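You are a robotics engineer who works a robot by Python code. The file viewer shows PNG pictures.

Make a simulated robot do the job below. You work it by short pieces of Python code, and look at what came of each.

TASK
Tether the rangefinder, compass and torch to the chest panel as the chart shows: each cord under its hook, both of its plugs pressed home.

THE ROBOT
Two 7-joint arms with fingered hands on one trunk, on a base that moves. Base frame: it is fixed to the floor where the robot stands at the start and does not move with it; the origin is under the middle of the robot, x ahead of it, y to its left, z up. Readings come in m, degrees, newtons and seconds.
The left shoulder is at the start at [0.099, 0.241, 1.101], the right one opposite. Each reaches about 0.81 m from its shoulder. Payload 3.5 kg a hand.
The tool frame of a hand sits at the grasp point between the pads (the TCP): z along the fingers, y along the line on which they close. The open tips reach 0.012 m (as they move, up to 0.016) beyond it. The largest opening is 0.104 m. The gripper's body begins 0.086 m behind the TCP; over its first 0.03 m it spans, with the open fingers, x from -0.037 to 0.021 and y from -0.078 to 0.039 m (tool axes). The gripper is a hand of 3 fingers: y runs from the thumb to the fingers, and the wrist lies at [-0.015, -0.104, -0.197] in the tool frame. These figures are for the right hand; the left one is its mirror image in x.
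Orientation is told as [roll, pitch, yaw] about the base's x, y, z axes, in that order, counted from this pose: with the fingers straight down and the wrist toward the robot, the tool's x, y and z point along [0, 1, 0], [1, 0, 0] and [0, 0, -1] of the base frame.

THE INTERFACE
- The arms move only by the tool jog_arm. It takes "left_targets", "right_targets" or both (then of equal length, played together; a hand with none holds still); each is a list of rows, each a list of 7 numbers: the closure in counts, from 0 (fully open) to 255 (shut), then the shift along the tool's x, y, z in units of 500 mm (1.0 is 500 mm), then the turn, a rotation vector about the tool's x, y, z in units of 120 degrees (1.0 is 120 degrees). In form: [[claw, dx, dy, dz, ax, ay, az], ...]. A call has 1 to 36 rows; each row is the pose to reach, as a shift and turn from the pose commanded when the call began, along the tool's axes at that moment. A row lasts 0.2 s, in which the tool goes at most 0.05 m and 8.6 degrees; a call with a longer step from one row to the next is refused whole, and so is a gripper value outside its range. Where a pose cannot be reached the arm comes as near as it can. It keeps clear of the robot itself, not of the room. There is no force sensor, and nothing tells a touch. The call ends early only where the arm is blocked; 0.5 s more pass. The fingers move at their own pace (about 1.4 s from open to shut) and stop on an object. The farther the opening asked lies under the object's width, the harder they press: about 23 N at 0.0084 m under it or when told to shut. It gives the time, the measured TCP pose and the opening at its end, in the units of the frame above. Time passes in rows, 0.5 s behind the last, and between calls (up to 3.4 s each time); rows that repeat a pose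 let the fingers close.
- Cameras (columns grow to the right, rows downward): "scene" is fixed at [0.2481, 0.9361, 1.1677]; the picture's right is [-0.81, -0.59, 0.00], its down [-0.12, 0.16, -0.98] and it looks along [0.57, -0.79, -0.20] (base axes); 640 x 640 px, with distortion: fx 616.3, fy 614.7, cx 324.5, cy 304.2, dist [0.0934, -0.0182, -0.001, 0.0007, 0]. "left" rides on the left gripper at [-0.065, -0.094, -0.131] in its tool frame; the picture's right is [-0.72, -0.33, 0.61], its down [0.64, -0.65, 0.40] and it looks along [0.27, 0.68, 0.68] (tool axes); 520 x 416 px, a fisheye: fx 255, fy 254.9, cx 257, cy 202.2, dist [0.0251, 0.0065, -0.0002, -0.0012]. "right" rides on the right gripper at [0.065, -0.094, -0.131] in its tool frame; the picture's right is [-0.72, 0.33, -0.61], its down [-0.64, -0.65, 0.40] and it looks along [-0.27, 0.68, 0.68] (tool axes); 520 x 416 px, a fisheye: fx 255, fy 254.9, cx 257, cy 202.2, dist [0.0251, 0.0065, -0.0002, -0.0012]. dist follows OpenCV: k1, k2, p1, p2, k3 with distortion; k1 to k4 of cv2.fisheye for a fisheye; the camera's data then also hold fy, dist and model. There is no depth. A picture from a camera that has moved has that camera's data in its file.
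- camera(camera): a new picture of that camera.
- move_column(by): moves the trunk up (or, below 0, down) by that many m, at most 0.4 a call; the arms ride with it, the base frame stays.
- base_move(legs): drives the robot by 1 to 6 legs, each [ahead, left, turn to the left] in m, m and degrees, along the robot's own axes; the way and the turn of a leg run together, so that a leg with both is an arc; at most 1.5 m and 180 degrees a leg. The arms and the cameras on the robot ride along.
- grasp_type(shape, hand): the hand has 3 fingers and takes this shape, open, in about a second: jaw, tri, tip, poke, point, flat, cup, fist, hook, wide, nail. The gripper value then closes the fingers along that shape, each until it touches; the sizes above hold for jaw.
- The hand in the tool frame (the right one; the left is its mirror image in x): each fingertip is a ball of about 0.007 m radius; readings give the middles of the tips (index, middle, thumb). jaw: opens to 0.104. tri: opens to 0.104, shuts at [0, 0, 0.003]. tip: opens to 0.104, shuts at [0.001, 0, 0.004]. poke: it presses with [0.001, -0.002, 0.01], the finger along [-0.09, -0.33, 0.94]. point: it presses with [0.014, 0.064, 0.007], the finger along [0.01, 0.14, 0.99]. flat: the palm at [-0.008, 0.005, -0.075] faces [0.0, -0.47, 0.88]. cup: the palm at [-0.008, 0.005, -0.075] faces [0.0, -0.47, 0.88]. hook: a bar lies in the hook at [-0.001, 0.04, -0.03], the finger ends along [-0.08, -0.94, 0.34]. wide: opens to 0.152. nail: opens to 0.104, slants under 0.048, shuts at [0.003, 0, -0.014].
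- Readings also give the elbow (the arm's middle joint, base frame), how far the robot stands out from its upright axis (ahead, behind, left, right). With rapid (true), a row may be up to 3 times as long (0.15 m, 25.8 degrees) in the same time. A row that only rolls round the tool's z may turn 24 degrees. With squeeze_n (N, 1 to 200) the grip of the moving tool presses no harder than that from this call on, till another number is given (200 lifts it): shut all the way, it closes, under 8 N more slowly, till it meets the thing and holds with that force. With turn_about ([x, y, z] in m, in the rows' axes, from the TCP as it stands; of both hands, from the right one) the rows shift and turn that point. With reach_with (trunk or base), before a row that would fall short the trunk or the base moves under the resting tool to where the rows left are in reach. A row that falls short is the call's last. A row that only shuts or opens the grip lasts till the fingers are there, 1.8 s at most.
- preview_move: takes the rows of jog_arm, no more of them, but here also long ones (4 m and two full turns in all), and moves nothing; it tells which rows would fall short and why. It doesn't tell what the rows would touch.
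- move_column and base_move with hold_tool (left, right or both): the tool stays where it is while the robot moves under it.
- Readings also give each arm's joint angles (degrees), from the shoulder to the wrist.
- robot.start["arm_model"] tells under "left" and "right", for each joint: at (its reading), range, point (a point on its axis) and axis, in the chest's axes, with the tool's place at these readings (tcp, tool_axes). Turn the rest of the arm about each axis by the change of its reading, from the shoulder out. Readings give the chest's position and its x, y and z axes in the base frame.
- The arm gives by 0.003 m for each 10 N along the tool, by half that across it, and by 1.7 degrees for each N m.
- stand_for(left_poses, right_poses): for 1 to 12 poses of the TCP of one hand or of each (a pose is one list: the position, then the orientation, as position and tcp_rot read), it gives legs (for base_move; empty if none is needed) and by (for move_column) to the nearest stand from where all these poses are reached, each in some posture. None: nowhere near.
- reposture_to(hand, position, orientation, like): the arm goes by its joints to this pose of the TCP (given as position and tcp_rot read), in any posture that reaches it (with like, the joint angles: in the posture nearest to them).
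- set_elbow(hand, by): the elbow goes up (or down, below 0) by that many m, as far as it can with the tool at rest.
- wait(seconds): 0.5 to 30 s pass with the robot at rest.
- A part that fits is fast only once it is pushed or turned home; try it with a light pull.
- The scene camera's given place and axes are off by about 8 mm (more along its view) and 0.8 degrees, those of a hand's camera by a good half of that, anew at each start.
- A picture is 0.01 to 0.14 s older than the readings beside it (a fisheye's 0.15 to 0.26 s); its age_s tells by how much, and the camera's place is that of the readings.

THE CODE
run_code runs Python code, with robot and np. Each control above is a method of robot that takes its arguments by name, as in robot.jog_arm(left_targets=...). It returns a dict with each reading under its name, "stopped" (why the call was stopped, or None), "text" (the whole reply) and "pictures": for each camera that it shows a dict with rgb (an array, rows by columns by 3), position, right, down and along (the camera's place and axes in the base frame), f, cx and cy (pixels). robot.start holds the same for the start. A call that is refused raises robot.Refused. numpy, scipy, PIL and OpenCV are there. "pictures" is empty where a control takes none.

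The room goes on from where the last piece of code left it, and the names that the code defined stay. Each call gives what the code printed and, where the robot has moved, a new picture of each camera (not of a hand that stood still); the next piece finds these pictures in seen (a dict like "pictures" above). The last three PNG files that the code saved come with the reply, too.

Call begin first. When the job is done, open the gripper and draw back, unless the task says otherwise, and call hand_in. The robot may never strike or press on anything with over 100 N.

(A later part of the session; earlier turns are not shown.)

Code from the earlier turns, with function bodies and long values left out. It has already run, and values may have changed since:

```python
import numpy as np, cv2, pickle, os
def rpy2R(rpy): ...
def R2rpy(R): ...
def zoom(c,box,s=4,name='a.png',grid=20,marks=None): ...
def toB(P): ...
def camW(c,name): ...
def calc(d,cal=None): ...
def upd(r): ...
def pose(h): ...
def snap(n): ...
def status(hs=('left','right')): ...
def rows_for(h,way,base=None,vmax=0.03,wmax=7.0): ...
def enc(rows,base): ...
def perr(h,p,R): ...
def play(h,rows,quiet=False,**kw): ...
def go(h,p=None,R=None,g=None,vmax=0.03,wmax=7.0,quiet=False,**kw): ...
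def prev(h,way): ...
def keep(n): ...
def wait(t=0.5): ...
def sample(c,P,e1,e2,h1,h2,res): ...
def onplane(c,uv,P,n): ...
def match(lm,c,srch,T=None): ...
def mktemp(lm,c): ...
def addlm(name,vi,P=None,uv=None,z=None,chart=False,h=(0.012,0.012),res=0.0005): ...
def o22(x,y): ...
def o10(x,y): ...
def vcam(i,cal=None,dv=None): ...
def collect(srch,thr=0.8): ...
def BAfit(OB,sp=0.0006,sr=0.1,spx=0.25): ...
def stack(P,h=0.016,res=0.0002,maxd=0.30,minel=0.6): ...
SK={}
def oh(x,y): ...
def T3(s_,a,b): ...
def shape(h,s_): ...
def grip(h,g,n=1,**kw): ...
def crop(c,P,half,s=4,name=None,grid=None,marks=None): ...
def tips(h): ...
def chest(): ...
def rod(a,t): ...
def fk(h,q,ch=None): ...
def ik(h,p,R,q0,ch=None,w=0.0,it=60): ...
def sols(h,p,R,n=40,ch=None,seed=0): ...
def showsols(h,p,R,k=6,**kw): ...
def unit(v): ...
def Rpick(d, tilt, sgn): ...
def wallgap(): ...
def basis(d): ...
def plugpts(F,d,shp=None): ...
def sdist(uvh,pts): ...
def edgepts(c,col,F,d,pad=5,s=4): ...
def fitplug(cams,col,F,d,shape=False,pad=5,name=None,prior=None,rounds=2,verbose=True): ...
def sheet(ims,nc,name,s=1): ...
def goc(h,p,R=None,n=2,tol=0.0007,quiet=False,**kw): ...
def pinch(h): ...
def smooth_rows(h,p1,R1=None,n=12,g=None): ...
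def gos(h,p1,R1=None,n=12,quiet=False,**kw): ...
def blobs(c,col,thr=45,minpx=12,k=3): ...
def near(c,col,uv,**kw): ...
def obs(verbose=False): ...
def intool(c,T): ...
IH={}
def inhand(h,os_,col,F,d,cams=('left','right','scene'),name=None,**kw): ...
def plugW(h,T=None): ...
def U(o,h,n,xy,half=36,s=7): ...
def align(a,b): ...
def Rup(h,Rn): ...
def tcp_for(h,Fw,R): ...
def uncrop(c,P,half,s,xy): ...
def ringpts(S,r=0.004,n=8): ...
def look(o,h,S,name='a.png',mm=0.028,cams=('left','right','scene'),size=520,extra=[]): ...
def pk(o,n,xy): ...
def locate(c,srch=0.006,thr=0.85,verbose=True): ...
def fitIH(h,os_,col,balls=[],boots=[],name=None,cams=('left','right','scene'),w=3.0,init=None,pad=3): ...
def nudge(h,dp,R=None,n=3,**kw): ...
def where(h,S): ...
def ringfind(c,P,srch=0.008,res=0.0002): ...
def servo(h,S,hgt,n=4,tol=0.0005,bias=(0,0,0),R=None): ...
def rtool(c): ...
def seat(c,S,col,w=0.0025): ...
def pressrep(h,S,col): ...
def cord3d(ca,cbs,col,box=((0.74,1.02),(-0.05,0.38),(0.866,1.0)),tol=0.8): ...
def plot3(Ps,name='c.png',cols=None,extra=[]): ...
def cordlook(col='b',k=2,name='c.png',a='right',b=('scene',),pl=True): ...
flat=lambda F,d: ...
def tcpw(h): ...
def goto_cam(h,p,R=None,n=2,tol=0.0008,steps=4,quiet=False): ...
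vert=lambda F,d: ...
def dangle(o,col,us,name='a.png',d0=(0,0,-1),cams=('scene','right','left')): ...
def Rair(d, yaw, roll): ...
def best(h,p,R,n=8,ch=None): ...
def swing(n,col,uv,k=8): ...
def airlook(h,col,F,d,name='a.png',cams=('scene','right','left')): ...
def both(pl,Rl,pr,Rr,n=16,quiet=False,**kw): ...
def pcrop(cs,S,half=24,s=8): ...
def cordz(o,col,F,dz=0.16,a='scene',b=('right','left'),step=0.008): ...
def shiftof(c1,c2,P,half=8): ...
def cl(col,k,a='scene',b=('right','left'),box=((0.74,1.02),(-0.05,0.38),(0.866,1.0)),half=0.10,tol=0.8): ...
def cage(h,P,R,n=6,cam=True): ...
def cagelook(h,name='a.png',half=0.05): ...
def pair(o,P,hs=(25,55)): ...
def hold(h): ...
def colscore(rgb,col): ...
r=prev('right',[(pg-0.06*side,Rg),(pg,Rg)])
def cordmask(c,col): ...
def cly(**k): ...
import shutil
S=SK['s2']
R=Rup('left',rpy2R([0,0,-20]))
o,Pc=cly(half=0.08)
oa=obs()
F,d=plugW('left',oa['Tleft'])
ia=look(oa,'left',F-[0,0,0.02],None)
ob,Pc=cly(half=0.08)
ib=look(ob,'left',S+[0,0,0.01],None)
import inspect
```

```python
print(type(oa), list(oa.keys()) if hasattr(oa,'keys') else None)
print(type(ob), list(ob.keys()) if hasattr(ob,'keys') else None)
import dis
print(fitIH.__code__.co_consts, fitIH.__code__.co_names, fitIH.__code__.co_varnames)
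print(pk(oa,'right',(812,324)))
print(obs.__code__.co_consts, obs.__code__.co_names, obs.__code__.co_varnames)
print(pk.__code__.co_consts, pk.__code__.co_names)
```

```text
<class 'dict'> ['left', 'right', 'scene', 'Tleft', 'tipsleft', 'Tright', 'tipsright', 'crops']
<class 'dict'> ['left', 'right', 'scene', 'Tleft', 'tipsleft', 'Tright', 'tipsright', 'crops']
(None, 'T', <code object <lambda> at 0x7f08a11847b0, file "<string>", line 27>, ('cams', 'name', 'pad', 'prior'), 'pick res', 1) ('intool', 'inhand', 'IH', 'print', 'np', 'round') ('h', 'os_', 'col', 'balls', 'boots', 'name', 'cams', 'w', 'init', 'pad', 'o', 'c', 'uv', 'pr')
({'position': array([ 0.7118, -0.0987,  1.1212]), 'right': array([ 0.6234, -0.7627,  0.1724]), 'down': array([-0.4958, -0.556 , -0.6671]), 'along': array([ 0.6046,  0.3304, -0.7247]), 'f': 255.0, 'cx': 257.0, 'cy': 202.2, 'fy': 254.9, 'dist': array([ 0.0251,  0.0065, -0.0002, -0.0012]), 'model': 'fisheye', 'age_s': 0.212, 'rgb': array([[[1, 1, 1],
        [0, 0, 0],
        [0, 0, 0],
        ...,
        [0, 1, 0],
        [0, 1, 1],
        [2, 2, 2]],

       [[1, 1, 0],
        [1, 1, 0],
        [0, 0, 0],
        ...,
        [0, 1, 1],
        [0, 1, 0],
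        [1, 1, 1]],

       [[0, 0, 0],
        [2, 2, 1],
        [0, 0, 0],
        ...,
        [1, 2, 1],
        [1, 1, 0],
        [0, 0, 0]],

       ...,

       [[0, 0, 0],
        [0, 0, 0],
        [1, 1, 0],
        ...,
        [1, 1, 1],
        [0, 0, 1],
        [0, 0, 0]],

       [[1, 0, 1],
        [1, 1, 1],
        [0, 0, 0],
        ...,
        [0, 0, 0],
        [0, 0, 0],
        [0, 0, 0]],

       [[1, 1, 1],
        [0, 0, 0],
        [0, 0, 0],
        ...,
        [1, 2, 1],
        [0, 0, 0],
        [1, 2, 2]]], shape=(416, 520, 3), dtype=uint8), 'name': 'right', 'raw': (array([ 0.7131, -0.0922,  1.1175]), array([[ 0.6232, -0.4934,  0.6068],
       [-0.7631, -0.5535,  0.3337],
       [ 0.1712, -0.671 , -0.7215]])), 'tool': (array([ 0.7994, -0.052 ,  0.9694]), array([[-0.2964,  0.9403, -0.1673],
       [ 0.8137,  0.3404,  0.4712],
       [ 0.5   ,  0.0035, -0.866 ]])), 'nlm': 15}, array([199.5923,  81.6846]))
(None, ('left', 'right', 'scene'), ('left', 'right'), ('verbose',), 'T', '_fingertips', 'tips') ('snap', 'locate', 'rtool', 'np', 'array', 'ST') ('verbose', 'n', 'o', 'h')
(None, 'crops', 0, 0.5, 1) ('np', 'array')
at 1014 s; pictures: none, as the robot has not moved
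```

```python
dis.dis(fitIH)
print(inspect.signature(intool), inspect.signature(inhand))
```

```text
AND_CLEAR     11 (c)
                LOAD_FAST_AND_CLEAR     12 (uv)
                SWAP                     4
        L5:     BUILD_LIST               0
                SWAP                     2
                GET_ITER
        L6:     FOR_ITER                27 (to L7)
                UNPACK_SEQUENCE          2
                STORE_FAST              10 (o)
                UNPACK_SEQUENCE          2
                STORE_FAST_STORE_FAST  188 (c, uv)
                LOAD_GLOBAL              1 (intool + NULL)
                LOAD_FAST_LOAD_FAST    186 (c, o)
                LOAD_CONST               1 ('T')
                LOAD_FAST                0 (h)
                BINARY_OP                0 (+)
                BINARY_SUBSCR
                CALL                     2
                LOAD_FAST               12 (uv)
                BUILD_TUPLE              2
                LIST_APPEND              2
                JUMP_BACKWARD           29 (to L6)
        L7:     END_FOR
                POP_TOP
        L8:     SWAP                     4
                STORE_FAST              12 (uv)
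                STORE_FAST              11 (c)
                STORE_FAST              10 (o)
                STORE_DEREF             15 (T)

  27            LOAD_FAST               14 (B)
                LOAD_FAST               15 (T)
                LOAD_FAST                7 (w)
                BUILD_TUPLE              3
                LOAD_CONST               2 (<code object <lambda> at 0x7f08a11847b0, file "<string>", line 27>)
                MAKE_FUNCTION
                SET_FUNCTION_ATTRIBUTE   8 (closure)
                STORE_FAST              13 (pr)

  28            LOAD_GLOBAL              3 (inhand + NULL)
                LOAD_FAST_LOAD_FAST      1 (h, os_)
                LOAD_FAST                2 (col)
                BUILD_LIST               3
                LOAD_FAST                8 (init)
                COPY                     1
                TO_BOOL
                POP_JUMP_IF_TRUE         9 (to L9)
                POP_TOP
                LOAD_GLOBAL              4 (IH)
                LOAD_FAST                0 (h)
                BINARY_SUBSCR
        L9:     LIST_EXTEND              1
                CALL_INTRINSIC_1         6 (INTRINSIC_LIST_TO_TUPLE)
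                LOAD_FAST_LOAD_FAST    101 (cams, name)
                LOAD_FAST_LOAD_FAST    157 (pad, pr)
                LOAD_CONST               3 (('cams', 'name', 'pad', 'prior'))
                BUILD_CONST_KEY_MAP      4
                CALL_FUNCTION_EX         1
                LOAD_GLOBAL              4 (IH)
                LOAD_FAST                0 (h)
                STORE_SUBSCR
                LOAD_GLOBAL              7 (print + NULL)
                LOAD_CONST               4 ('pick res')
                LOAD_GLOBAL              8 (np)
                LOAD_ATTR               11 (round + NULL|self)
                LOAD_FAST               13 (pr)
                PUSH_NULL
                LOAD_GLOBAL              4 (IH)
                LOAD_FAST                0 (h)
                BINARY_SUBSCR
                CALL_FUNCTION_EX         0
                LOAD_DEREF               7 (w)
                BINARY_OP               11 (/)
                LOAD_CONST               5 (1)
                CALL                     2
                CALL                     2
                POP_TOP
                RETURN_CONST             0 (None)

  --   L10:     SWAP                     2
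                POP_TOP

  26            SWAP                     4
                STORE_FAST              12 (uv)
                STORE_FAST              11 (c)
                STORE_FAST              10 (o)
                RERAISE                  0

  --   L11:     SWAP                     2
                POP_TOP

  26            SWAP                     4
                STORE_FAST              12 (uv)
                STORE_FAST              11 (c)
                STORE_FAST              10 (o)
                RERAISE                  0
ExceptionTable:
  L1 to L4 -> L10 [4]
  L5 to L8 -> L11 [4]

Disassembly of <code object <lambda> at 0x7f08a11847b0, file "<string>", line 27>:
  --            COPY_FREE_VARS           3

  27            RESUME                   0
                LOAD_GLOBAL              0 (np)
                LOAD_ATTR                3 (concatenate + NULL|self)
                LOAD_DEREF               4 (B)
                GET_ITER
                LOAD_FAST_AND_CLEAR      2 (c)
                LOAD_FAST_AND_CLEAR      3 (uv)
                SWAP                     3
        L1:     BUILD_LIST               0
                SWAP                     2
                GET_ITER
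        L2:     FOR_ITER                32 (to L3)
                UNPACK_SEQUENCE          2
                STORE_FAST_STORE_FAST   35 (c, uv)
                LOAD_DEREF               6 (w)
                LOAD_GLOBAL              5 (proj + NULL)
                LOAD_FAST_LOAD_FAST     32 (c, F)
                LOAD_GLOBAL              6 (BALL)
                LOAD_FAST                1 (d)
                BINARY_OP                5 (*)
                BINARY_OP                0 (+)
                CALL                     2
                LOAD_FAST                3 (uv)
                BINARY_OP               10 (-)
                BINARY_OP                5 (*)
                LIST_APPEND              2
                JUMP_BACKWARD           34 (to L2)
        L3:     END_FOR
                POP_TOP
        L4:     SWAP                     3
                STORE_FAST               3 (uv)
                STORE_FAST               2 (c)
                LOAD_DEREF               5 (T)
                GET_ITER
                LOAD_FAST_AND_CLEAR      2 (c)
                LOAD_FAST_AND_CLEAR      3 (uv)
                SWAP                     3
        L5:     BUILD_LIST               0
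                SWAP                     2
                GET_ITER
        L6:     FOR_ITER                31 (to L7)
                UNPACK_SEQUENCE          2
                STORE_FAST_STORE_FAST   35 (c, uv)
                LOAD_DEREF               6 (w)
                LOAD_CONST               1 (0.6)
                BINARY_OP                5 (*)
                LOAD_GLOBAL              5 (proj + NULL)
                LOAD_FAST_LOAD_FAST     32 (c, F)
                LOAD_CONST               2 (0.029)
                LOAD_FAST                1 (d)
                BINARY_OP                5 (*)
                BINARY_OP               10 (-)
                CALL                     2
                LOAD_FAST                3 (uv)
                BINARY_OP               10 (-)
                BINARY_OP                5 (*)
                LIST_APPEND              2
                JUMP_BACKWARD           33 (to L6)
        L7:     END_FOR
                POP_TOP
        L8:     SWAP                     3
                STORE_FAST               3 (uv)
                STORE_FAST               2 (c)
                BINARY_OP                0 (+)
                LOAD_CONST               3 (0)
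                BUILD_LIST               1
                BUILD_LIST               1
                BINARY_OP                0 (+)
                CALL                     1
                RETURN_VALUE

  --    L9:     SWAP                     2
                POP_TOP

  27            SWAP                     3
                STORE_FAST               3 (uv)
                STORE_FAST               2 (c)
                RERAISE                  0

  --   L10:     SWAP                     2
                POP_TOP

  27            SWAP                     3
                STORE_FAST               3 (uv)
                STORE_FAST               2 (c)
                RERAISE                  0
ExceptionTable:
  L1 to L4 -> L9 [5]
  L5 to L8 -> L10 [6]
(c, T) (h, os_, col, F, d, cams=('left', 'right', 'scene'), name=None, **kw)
at 1014 s; pictures: none, as the robot has not moved
```

```python
r=fitIH('left',[oa,ob],'y',balls=[(oa,pk(oa,'right',(812,324))),(oa,pk(oa,'scene',(1298,332))),(ob,pk(ob,'right',(808,815))),(ob,pk(ob,'scene',(1286,826)))],cams=('scene','right'),w=4,name='b.png')
print(IH['left'])
status()
oc=obs()
look(oc,'left',S)
where('left',S)
```

```text
plug y F [0.0004 0.0015 0.0195] d [ 0.21  -0.098  0.973] mid [-0.0022  0.0028  0.0073] n 4 med [0.34 1.28 0.76 1.43] 
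pick res [-0.1  0.3  0.2  0.   0.  -0.  -0.3 -0.   0. ]
(array([0.0004, 0.0015, 0.0195]), array([ 0.2104, -0.0981,  0.9727]))
left [0.9618 0.1894 0.9437] rpy [ -8.1  -6.9 -19.6] gap 0.0043 tri elb [0.645 0.451 1.181] q [78.7, 18.9, -89.2, 63.3, 58.8, -37.5, 39.2]
right [ 0.8478 -0.001   0.991 ] rpy [40.   0.  29.9] gap 0.0277 tri elb [ 0.565 -0.27   1.112] q [54.1, 37.1, -45.7, 77.3, 95.0, -61.7, 1.3]
t 1013.9 base [0.312  0.1366] -0.2 chest [0.3426 0.1378 1.2648] travel [-0.358, 0.396]
ball-S mm [ 3.1  1.9 26.9] F-S [ 2.7  1.4 35.1] d [ 0.046  0.059 -0.997] lm 10 read [ 3.1  1.1 33.7] gap 0.0043
at 1014 s; pictures: b.png, a.png
```

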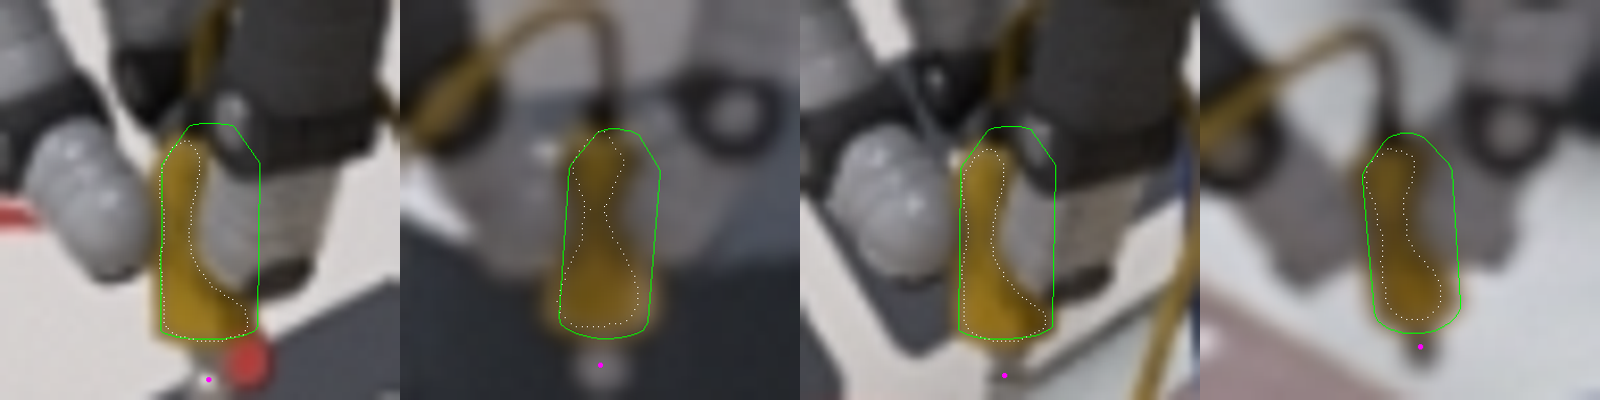

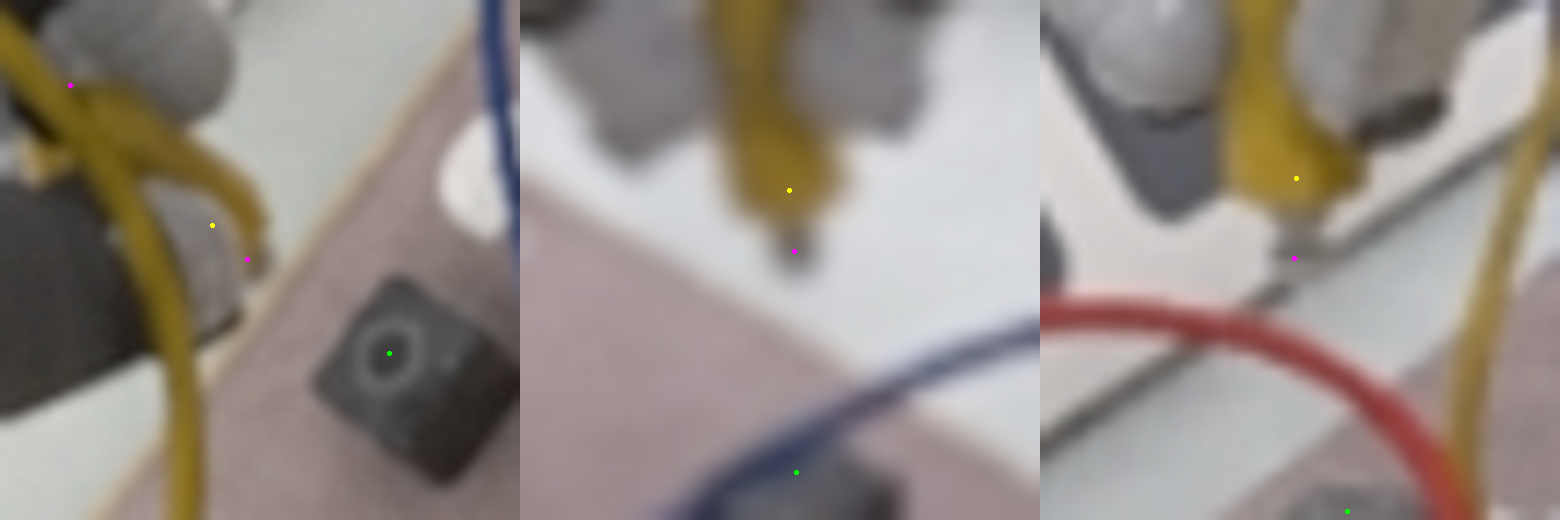

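```python
R=Rup('left',rpy2R([0,0,-20]))
print(R2rpy(R))
p=tcp_for('left',S+np.array([0,0,0.020]),R)
print(p)
gos('left',p,R,n=5)
od=obs()
look(od,'left',S)
where('left',S)
```

```text
[-12.2079  -5.6312 -19.3973]
[0.9596 0.1894 0.9299]
left at [0.9573 0.1893 0.93  ] err mm [-2.3 -0.1  0.1] deg [ 0.2  0.2 -0.3] gap 0.0043 elb [0.64 0.45 1.17] q [ 77  19 -88  60  66 -35  32]
ball-S mm [-1.3 -0.5 12.5] F-S [-1.3 -0.5 20.7] d [-0.     0.002 -1.   ] lm 8 read [-2.4 -0.  20.1] gap 0.0043
at 1015 s; pictures: scene, left, a.png
```

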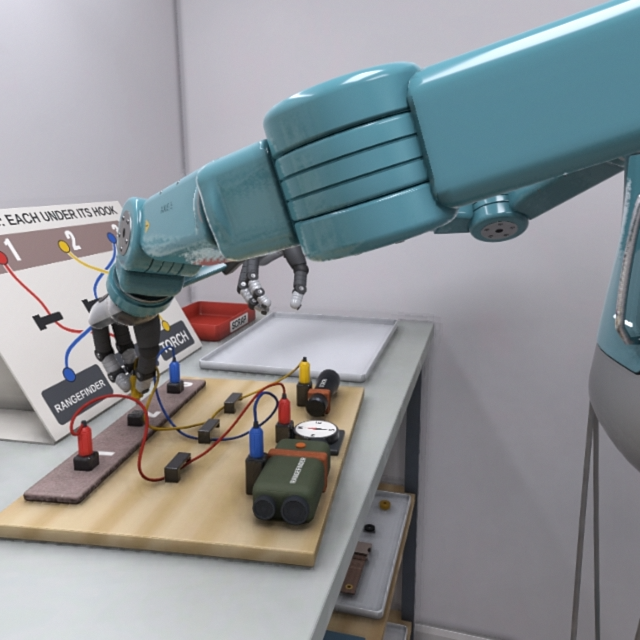

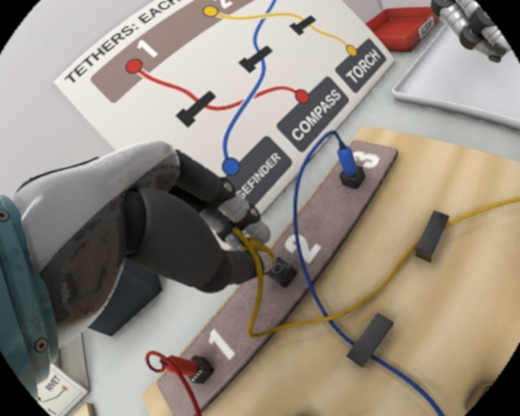

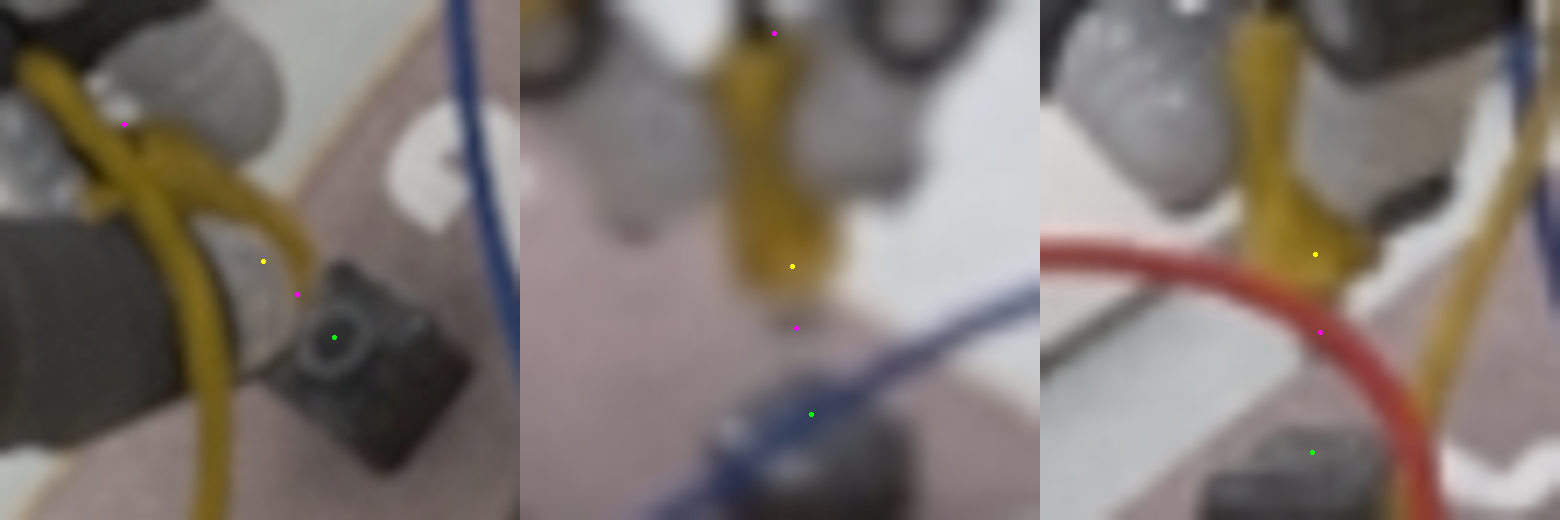

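```python
servo('left',S,0.0125)
oe=obs()
look(oe,'left',S,mm=0.022)
where('left',S)
```

```text
ball-S mm [-1.3 -0.5 12.5] F-S [-1.3 -0.5 20.7] d [-0.     0.002 -1.   ] lm 8 read [-2.4 -0.  20.1] gap 0.0043
ball-S mm [-1.2  0.1 12. ] F-S [-1.2  0.  20.2] d [-0.001  0.002 -1.   ] lm 8 read [-1.7  1.  20.5] gap 0.0043
ball-S mm [-0.6 -0.4 12. ] F-S [-0.6 -0.4 20.2] d [-0.002  0.002 -1.   ] lm 8 read [ 0.5 -0.6 18.4] gap 0.0043
ball-S mm [ 0.6 -1.1 11.9] F-S [ 0.6 -1.1 20.1] d [-0.001  0.002 -1.   ] lm 8 read [-1.2  0.4 21.3] gap 0.0043
ball-S mm [ 0.3 -0.1 13. ] F-S [ 0.3 -0.1 21.2] d [-0.001  0.002 -1.   ] lm 9 read [-1.1  0.6 20.8] gap 0.0043
ball-S mm [ 0.3 -0.1 13. ] F-S [ 0.3 -0.1 21.2] d [-0.001  0.002 -1.   ] lm 9 read [-1.1  0.6 20.8] gap 0.0043
at 1018 s; pictures: scene, a.png
```

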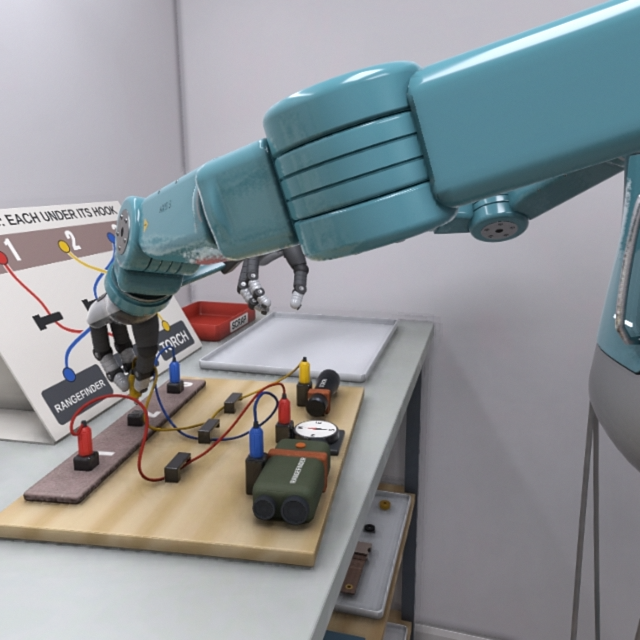

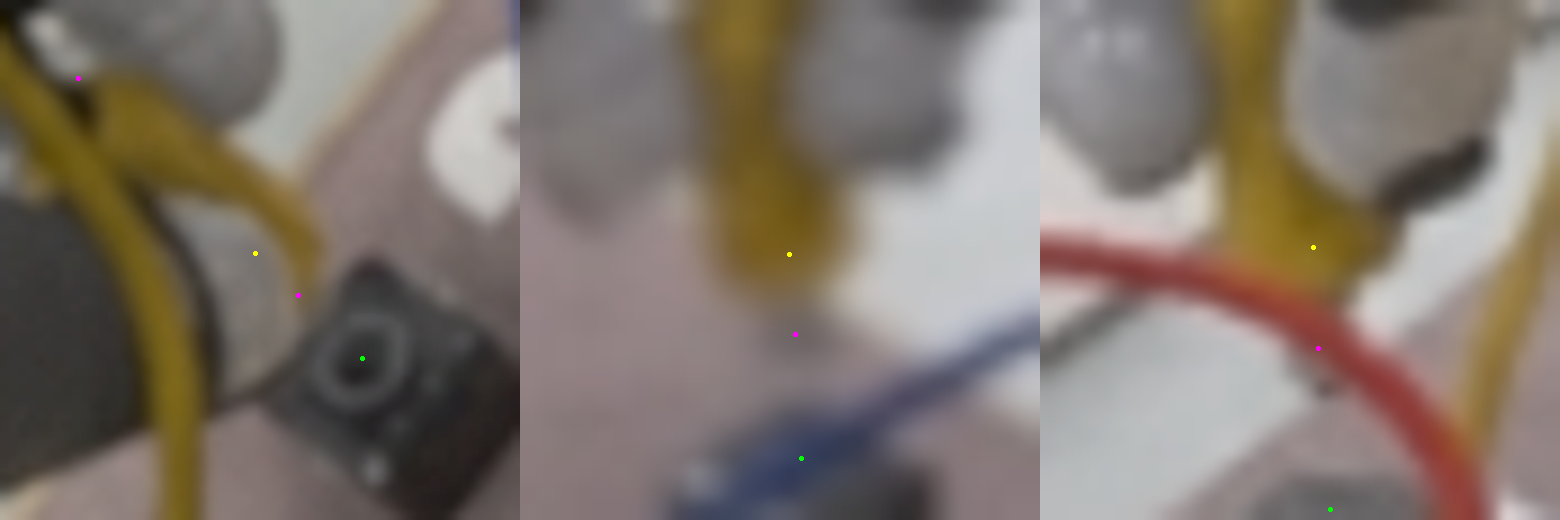

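```python
servo('left',S,0.005)
of=obs()
look(of,'left',S,mm=0.022)
where('left',S)
```

```text
ball-S mm [ 0.3 -0.1 13. ] F-S [ 0.3 -0.1 21.2] d [-0.001  0.002 -1.   ] lm 9 read [-1.1  0.6 20.8] gap 0.0043
ball-S mm [-0.7  1.2  5.6] F-S [-0.7  1.2 13.8] d [-0.001  0.002 -1.   ] lm 9 read [-0.2  1.4 12.3] gap 0.0043
ball-S mm [0.5 0.5 4.6] F-S [ 0.5  0.5 12.8] d [-0.001  0.002 -1.   ] lm 9 read [ 0.8  0.5 12.3] gap 0.0043
ball-S mm [-0.3 -0.6  4.7] F-S [-0.3 -0.6 12.9] d [-0.     0.002 -1.   ] lm 9 read [-0.9  0.5 11.9] gap 0.0043
ball-S mm [-0.2 -0.4  4.6] F-S [-0.2 -0.4 12.8] d [-0.     0.002 -1.   ] lm 9 read [-0.5  0.9 12. ] gap 0.0043
ball-S mm [-0.2 -0.4  4.6] F-S [-0.2 -0.4 12.8] d [-0.     0.002 -1.   ] lm 9 read [-0.5  0.9 12. ] gap 0.0043
at 1021 s; pictures: scene, left, a.png
```

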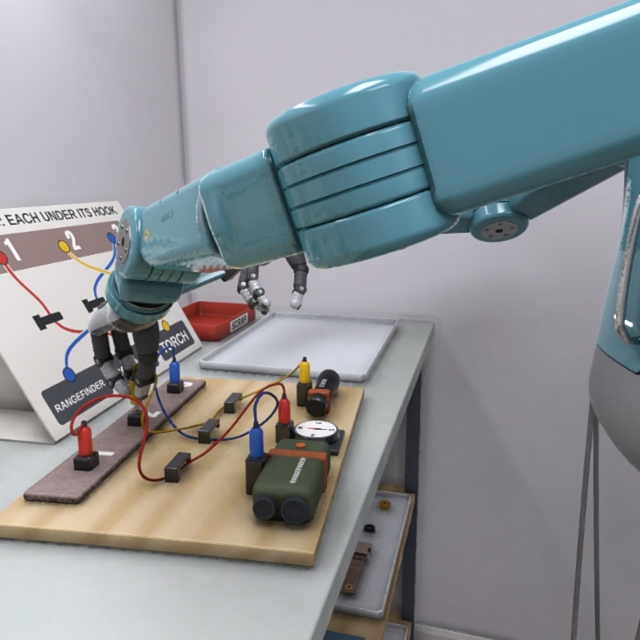

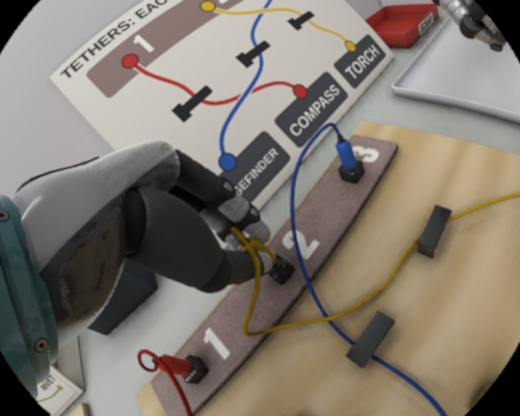

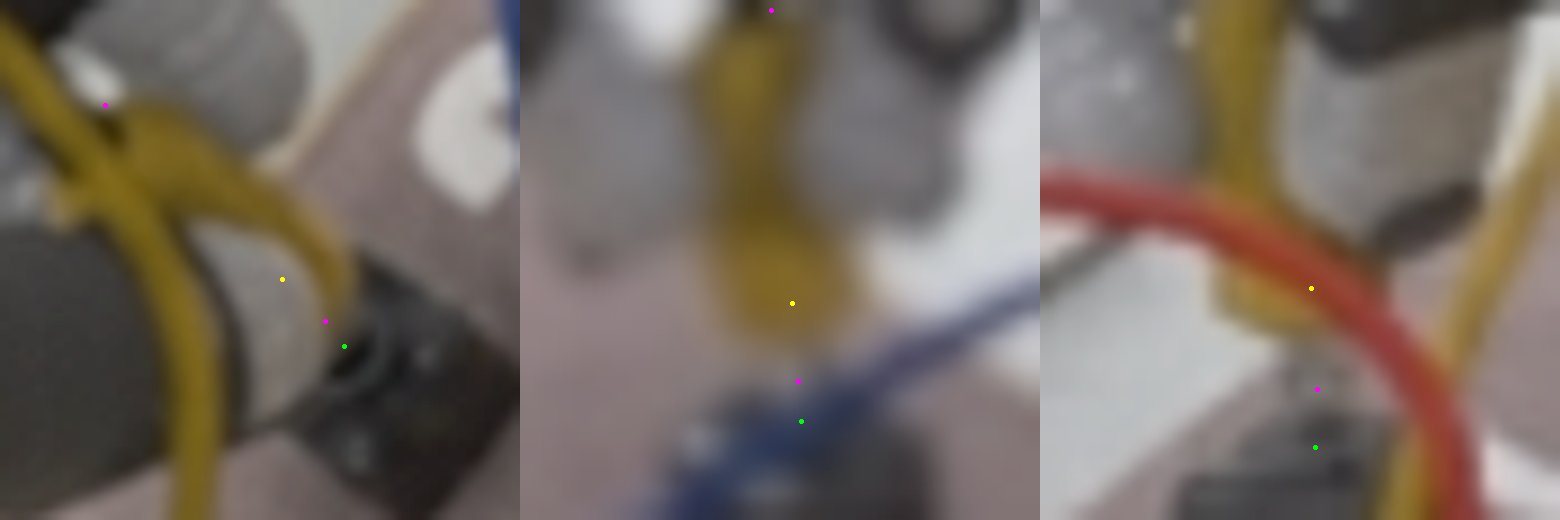

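```python
cs=[]
tot=0
for d in (2.5,2.5,2.5,2.5):
    nudge('left',[0,0,-d/1000],n=2,quiet=True); tot+=d
    print('down',tot); cs.append(pressrep('left',S,'y'))
print(type(cs[0]))
pcrop(cs,S)
```

```text
Traceback (most recent call last):
  File "code179", line 4, in <module>
    nudge('left',[0,0,-d/1000],n=2,quiet=True); tot+=d
    ~~~~~^^^^^^^^^^^^^^^^^^^^^^^^^^^^^^^^^^^^^
TypeError: gos() got multiple values for keyword argument 'quiet'
at 1021 s; pictures: none, as the robot has not moved
```

```python
cs=[]
tot=0
for d in (2.5,2.5,2.5,2.5):
    nudge('left',[0,0,-d/1000],n=2); tot+=d
    print('down',tot); cs.append(pressrep('left',S,'y'))
print(type(cs[0]))
pcrop(cs,S)
```

```text
down 2.5
[-0.4  0.7 11.7] cmd [ 2.2  0.8 10.9] [[-9.7, 8.5, 3.6], [9.1, 9.1, 4.0], [0.4, -10.5, 3.1]] [16.0, 37.8]
down 5.0
[-0.1 -0.5  9.5] cmd [2.2 0.8 8.4] [[-9.7, 8.5, 3.6], [9.1, 9.1, 4.0], [0.4, -10.5, 3.1]] [16.0, 16.0]
down 7.5
[-0.1 -0.1  8.9] cmd [2.2 0.8 5.9] [[-9.7, 8.5, 3.6], [9.1, 9.1, 4.0], [0.4, -10.5, 3.1]] [16.0, 16.0]
down 10.0
[-0.  -0.2  6.8] cmd [2.2 0.8 3.4] [[-9.7, 8.5, 3.6], [9.1, 9.1, 4.0], [0.4, -10.5, 3.1]] [16.0, 16.0]
<class 'dict'>
Traceback (most recent call last):
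  File "code180", line 7, in <module>
    pcrop(cs,S)
    ~~~~~^^^^^^
  File "code108", line 1, in pcrop
    def pcrop(cs,S,half=24,s=8): return crop(cs,S+[0,0,0.014],half,s,marks=[S,S+[0,0,0.027]])
                                        ~~~~^^^^^^^^^^^^^^^^^^^^^^^^^^^^^^^^^^^^^^^^^^^^^^^^^
  File "code20", line 6, in crop
    u=proj(c,P); return zoom(c,(u[0]-half,u[1]-half,int(u[0]-half)+2*half,int(u[1]-half)+2*half),s,name,grid,None if marks is None else proj(c,np.array(marks)))
TypeError: list indices must be integers or slices, not str
at 1024 s; pictures: scene, left
```

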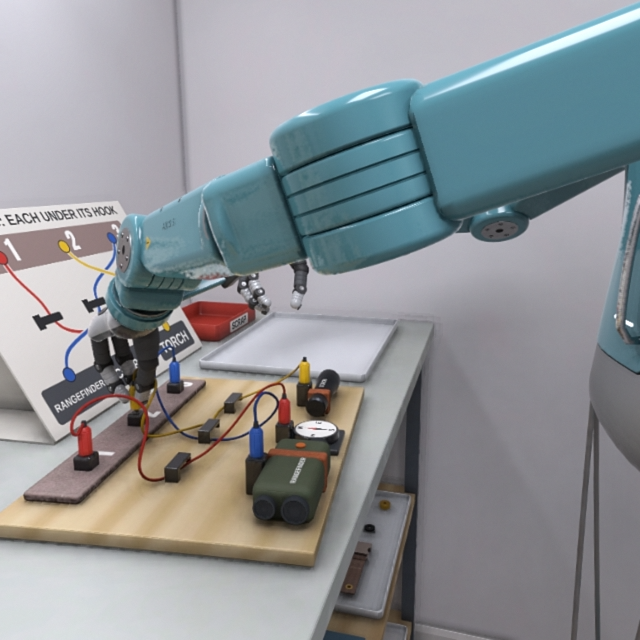

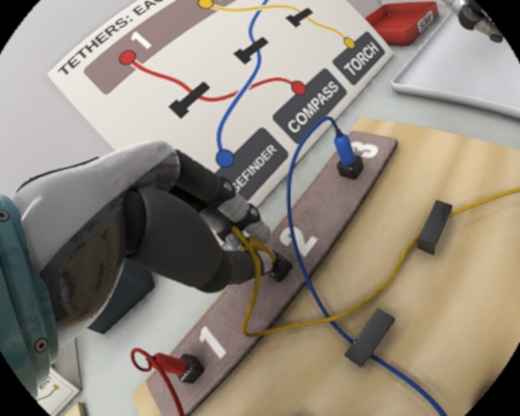

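```python
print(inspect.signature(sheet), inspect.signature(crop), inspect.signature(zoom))
ims=[pcrop(c,S) for c in cs]
print(type(ims[0]))
sheet(ims,'b.png')
og=obs()
look(og,'left',S,mm=0.022)
where('left',S)
```

```text
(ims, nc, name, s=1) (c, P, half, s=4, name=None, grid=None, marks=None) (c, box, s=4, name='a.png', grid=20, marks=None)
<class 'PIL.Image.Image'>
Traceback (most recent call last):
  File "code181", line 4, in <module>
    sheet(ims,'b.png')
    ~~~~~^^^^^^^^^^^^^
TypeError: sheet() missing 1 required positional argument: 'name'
at 1024 s; pictures: none, as the robot has not moved
```

```python
sheet(ims,4,'b.png')
og=obs()
look(og,'left',S,mm=0.022)
where('left',S)
```

```text
ball-S mm [ 0.  -0.2 -1.4] F-S [-0.  -0.2  6.8] d [ 0.002  0.001 -1.   ] lm 8 read [-0.   0.1  5.5] gap 0.0044
at 1024 s; pictures: b.png, a.png
```

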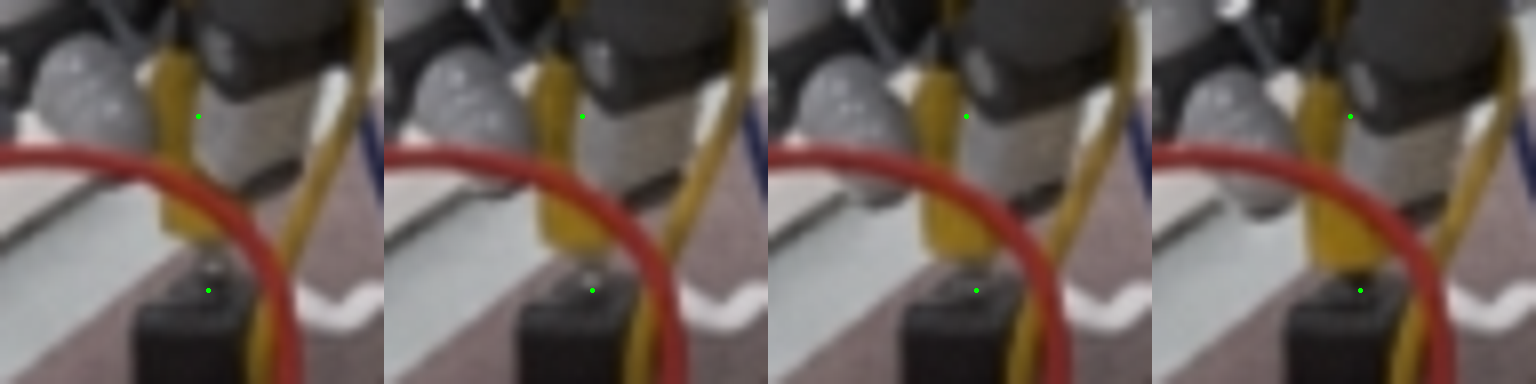

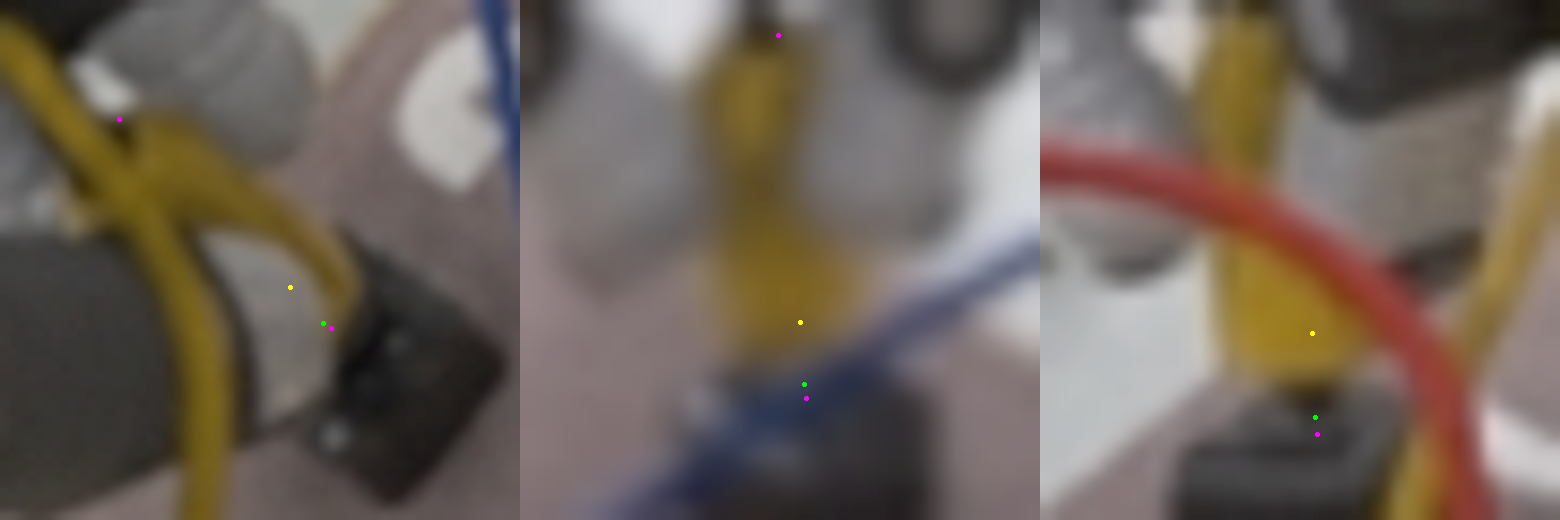

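```python
cs=[]
for d in (2,2,2,2):
    nudge('left',[0,0,-d/1000],n=2); tot+=d
    print('down',tot); cs.append(pressrep('left',S,'y'))
sheet([pcrop(c,S) for c in cs],4,'b.png')
```

```text
down 12.0
[ 0.4 -0.3  5.6] cmd [2.2 0.8 1.4] [[-9.7, 8.5, 3.6], [9.1, 9.1, 4.0], [0.4, -10.5, 3.1]] [16.0, 16.0]
down 14.0
[ 0.5 -0.7  5. ] cmd [ 2.2  0.8 -0.6] [[-9.7, 8.5, 3.6], [9.1, 9.1, 4.0], [0.4, -10.5, 3.1]] [16.0, 16.0]
down 16.0
[ 0.7 -0.9  3.7] cmd [ 2.2  0.8 -2.6] [[-9.7, 8.5, 3.6], [9.1, 9.1, 4.0], [0.4, -10.5, 3.1]] [16.0, 16.0]
down 18.0
[ 0.6 -1.2  1.8] cmd [ 2.2  0.8 -4.6] [[-9.7, 8.5, 3.6], [9.1, 9.1, 4.0], [0.4, -10.5, 3.1]] [16.0, 16.0]
at 1027 s; pictures: scene, left, b.png
```

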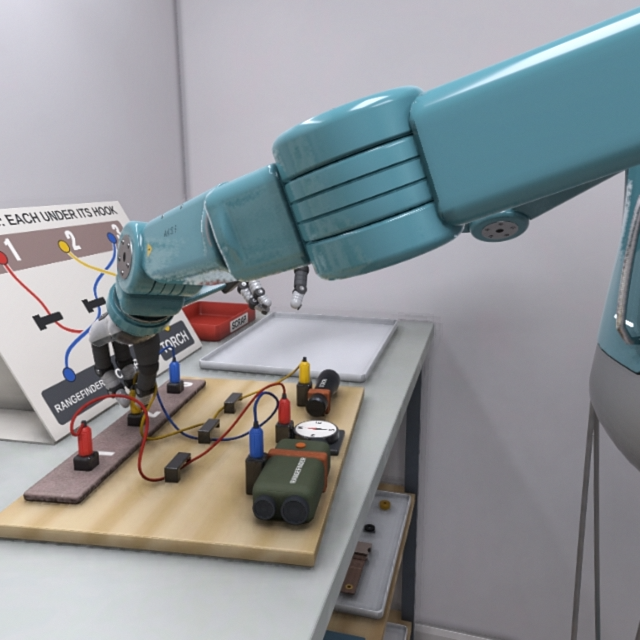

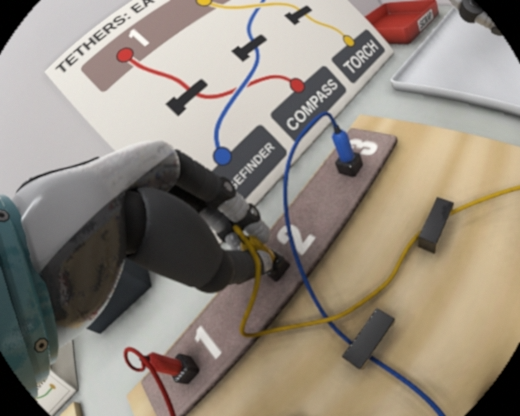

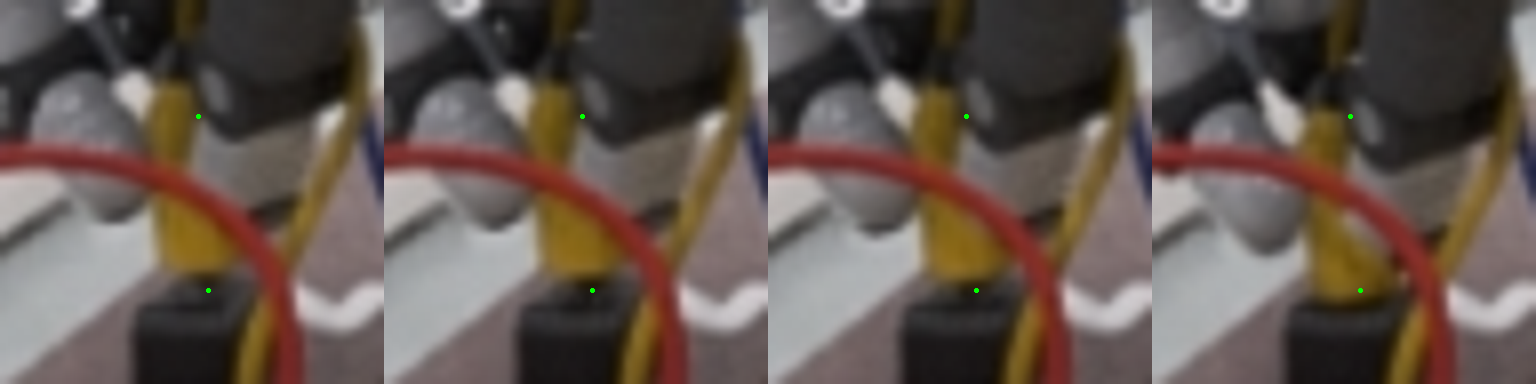

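```python
cs=[cs[-1]]
for d in (2,2,1.5):
    nudge('left',[0,0,-d/1000],n=2); tot+=d
    print('down',tot); cs.append(pressrep('left',S,'y'))
sheet([pcrop(c,S) for c in cs],4,'b.png')
```

```text
down 20.0
[ 0.7 -1.1  0.1] cmd [ 2.2  0.8 -6.6] [[-9.7, 8.5, 3.6], [9.1, 9.1, 4.0], [-0.3, -9.2, 3.6]] [16.0, 16.0]
down 22.0
[ 0.5 -0.8 -0.5] cmd [ 2.2  0.8 -8.6] [[-9.7, 8.5, 3.6], [9.1, 9.1, 4.0], [-0.3, -9.2, 3.6]] [16.0, 16.0]
down 23.5
[ 0.3 -1.  -0.4] cmd [  2.2   0.8 -10.1] [[-9.7, 8.5, 3.6], [9.1, 9.1, 4.0], [0.8, -9.8, 2.8]] [16.0, 16.0]
at 1028 s; pictures: scene, b.png
```

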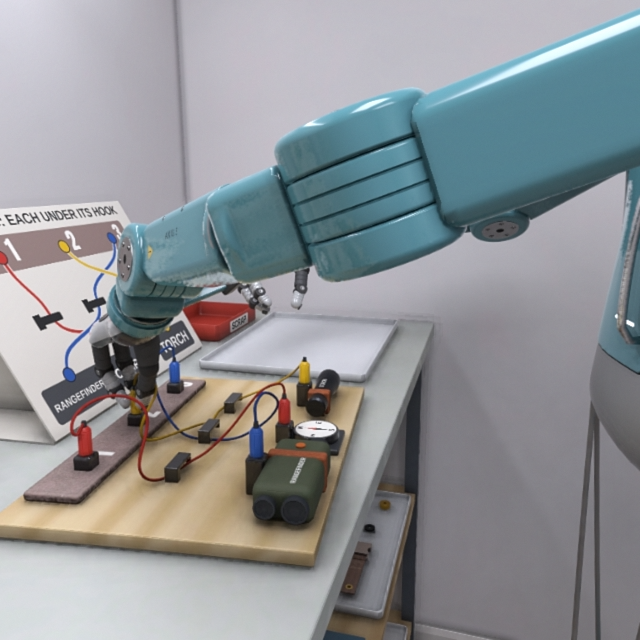

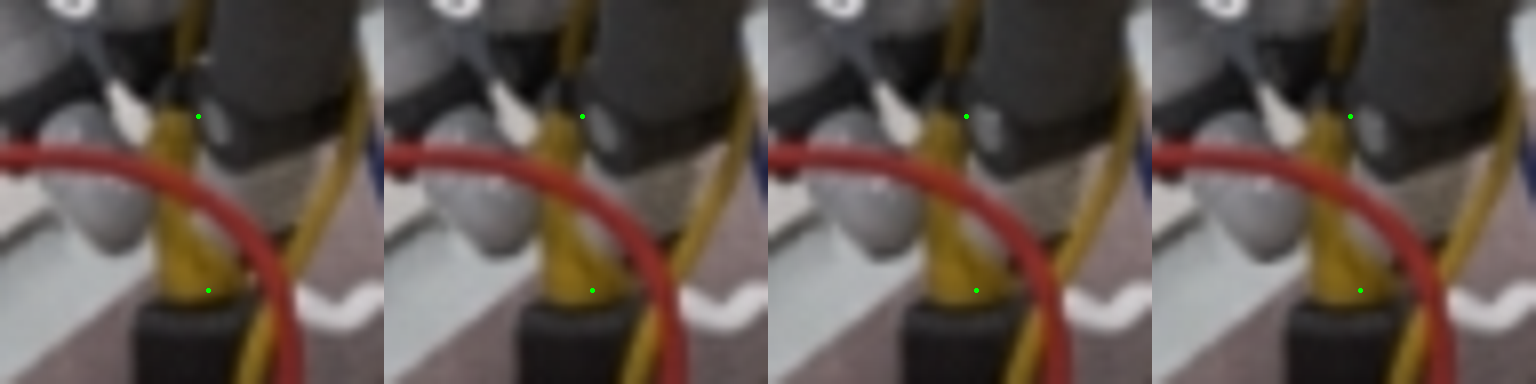

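```python
cs=[cs[-1]]
for d in (6,4,3):
    nudge('left',[0,0,d/1000],n=2); tot-=d
    print('down',tot); cs.append(pressrep('left',S,'y'))
sheet([pcrop(c,S) for c in cs],4,'b.png')
```

```text
down 17.5
[ 0.3 -1.3 -0.3] cmd [ 2.2  0.8 -4.1] [[-8.6, 10.3, 4.8], [9.1, 9.1, 4.0], [-0.4, -8.3, 2.8]] [16.0, 16.0]
down 13.5
[ 0.2 -1.1  0. ] cmd [ 2.2  0.8 -0.1] [[-8.6, 10.3, 4.8], [8.4, 9.8, 4.2], [-0.4, -8.3, 2.8]] [16.0, 16.0]
down 10.5
[-0.2 -0.6  0.6] cmd [2.2 0.8 2.9] [[-8.6, 10.3, 4.8], [8.4, 9.8, 4.2], [-0.4, -8.3, 2.8]] [16.0, 16.0]
at 1030 s; pictures: scene, b.png
```

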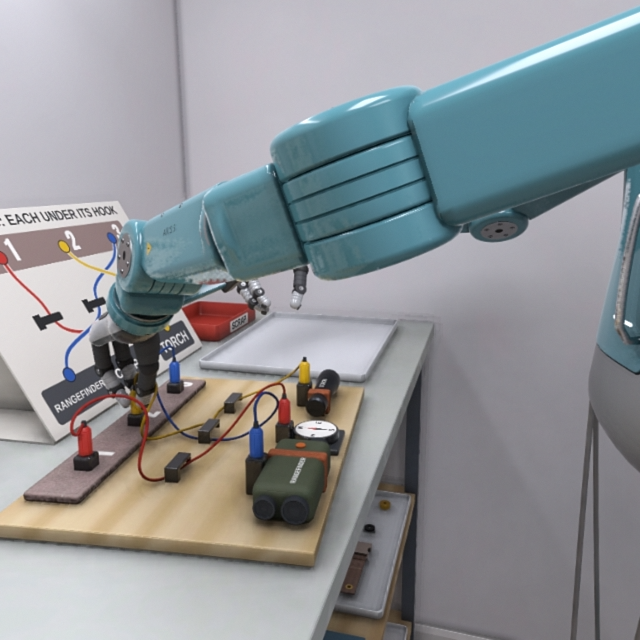

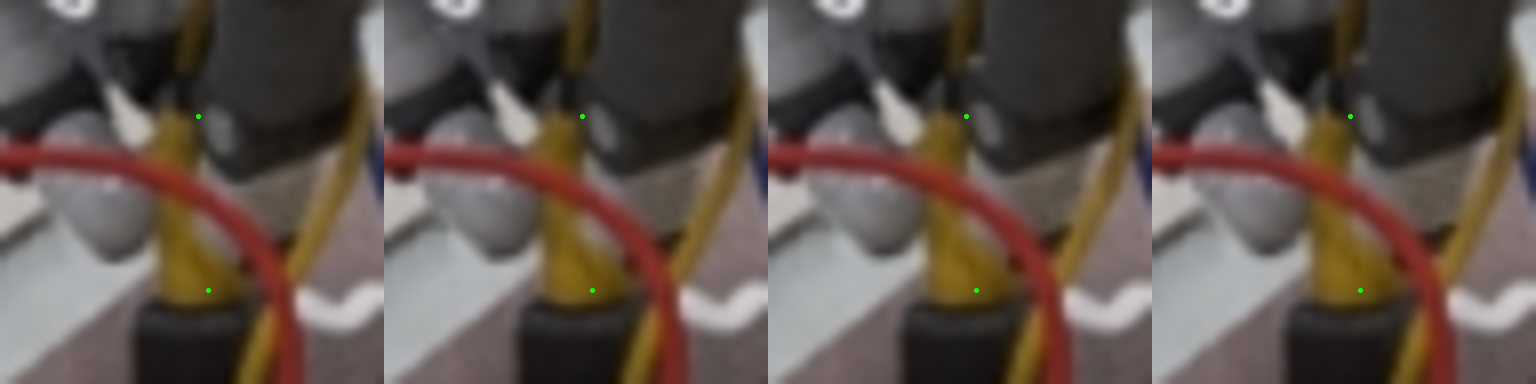

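```python
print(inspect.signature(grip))
nudge('left',[0,0,-0.004],n=2)
c0=pressrep('left',S,'y')
grip('left',200)
o=obs()
print(o['tipsleft']*1000)
sheet([pcrop(c0,S,36,6),pcrop(o['scene'],S,36,6),pcrop(o['right'],S,27,8),pcrop(o['left'],S,54,4)],4,'b.png')
status()
```

```text
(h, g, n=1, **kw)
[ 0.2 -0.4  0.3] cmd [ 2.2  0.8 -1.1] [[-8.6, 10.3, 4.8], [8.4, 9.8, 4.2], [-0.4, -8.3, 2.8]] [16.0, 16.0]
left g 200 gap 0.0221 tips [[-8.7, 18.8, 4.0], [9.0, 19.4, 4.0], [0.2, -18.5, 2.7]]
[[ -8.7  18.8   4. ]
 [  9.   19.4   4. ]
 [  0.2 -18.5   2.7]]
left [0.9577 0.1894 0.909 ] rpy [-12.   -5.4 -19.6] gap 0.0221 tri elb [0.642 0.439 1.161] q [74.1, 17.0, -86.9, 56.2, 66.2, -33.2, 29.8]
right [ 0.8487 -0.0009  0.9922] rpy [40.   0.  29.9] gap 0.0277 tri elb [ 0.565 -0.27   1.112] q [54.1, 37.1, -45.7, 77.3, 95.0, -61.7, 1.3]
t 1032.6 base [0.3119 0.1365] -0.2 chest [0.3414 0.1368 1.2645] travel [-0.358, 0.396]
at 1033 s; pictures: scene, left, b.png
```

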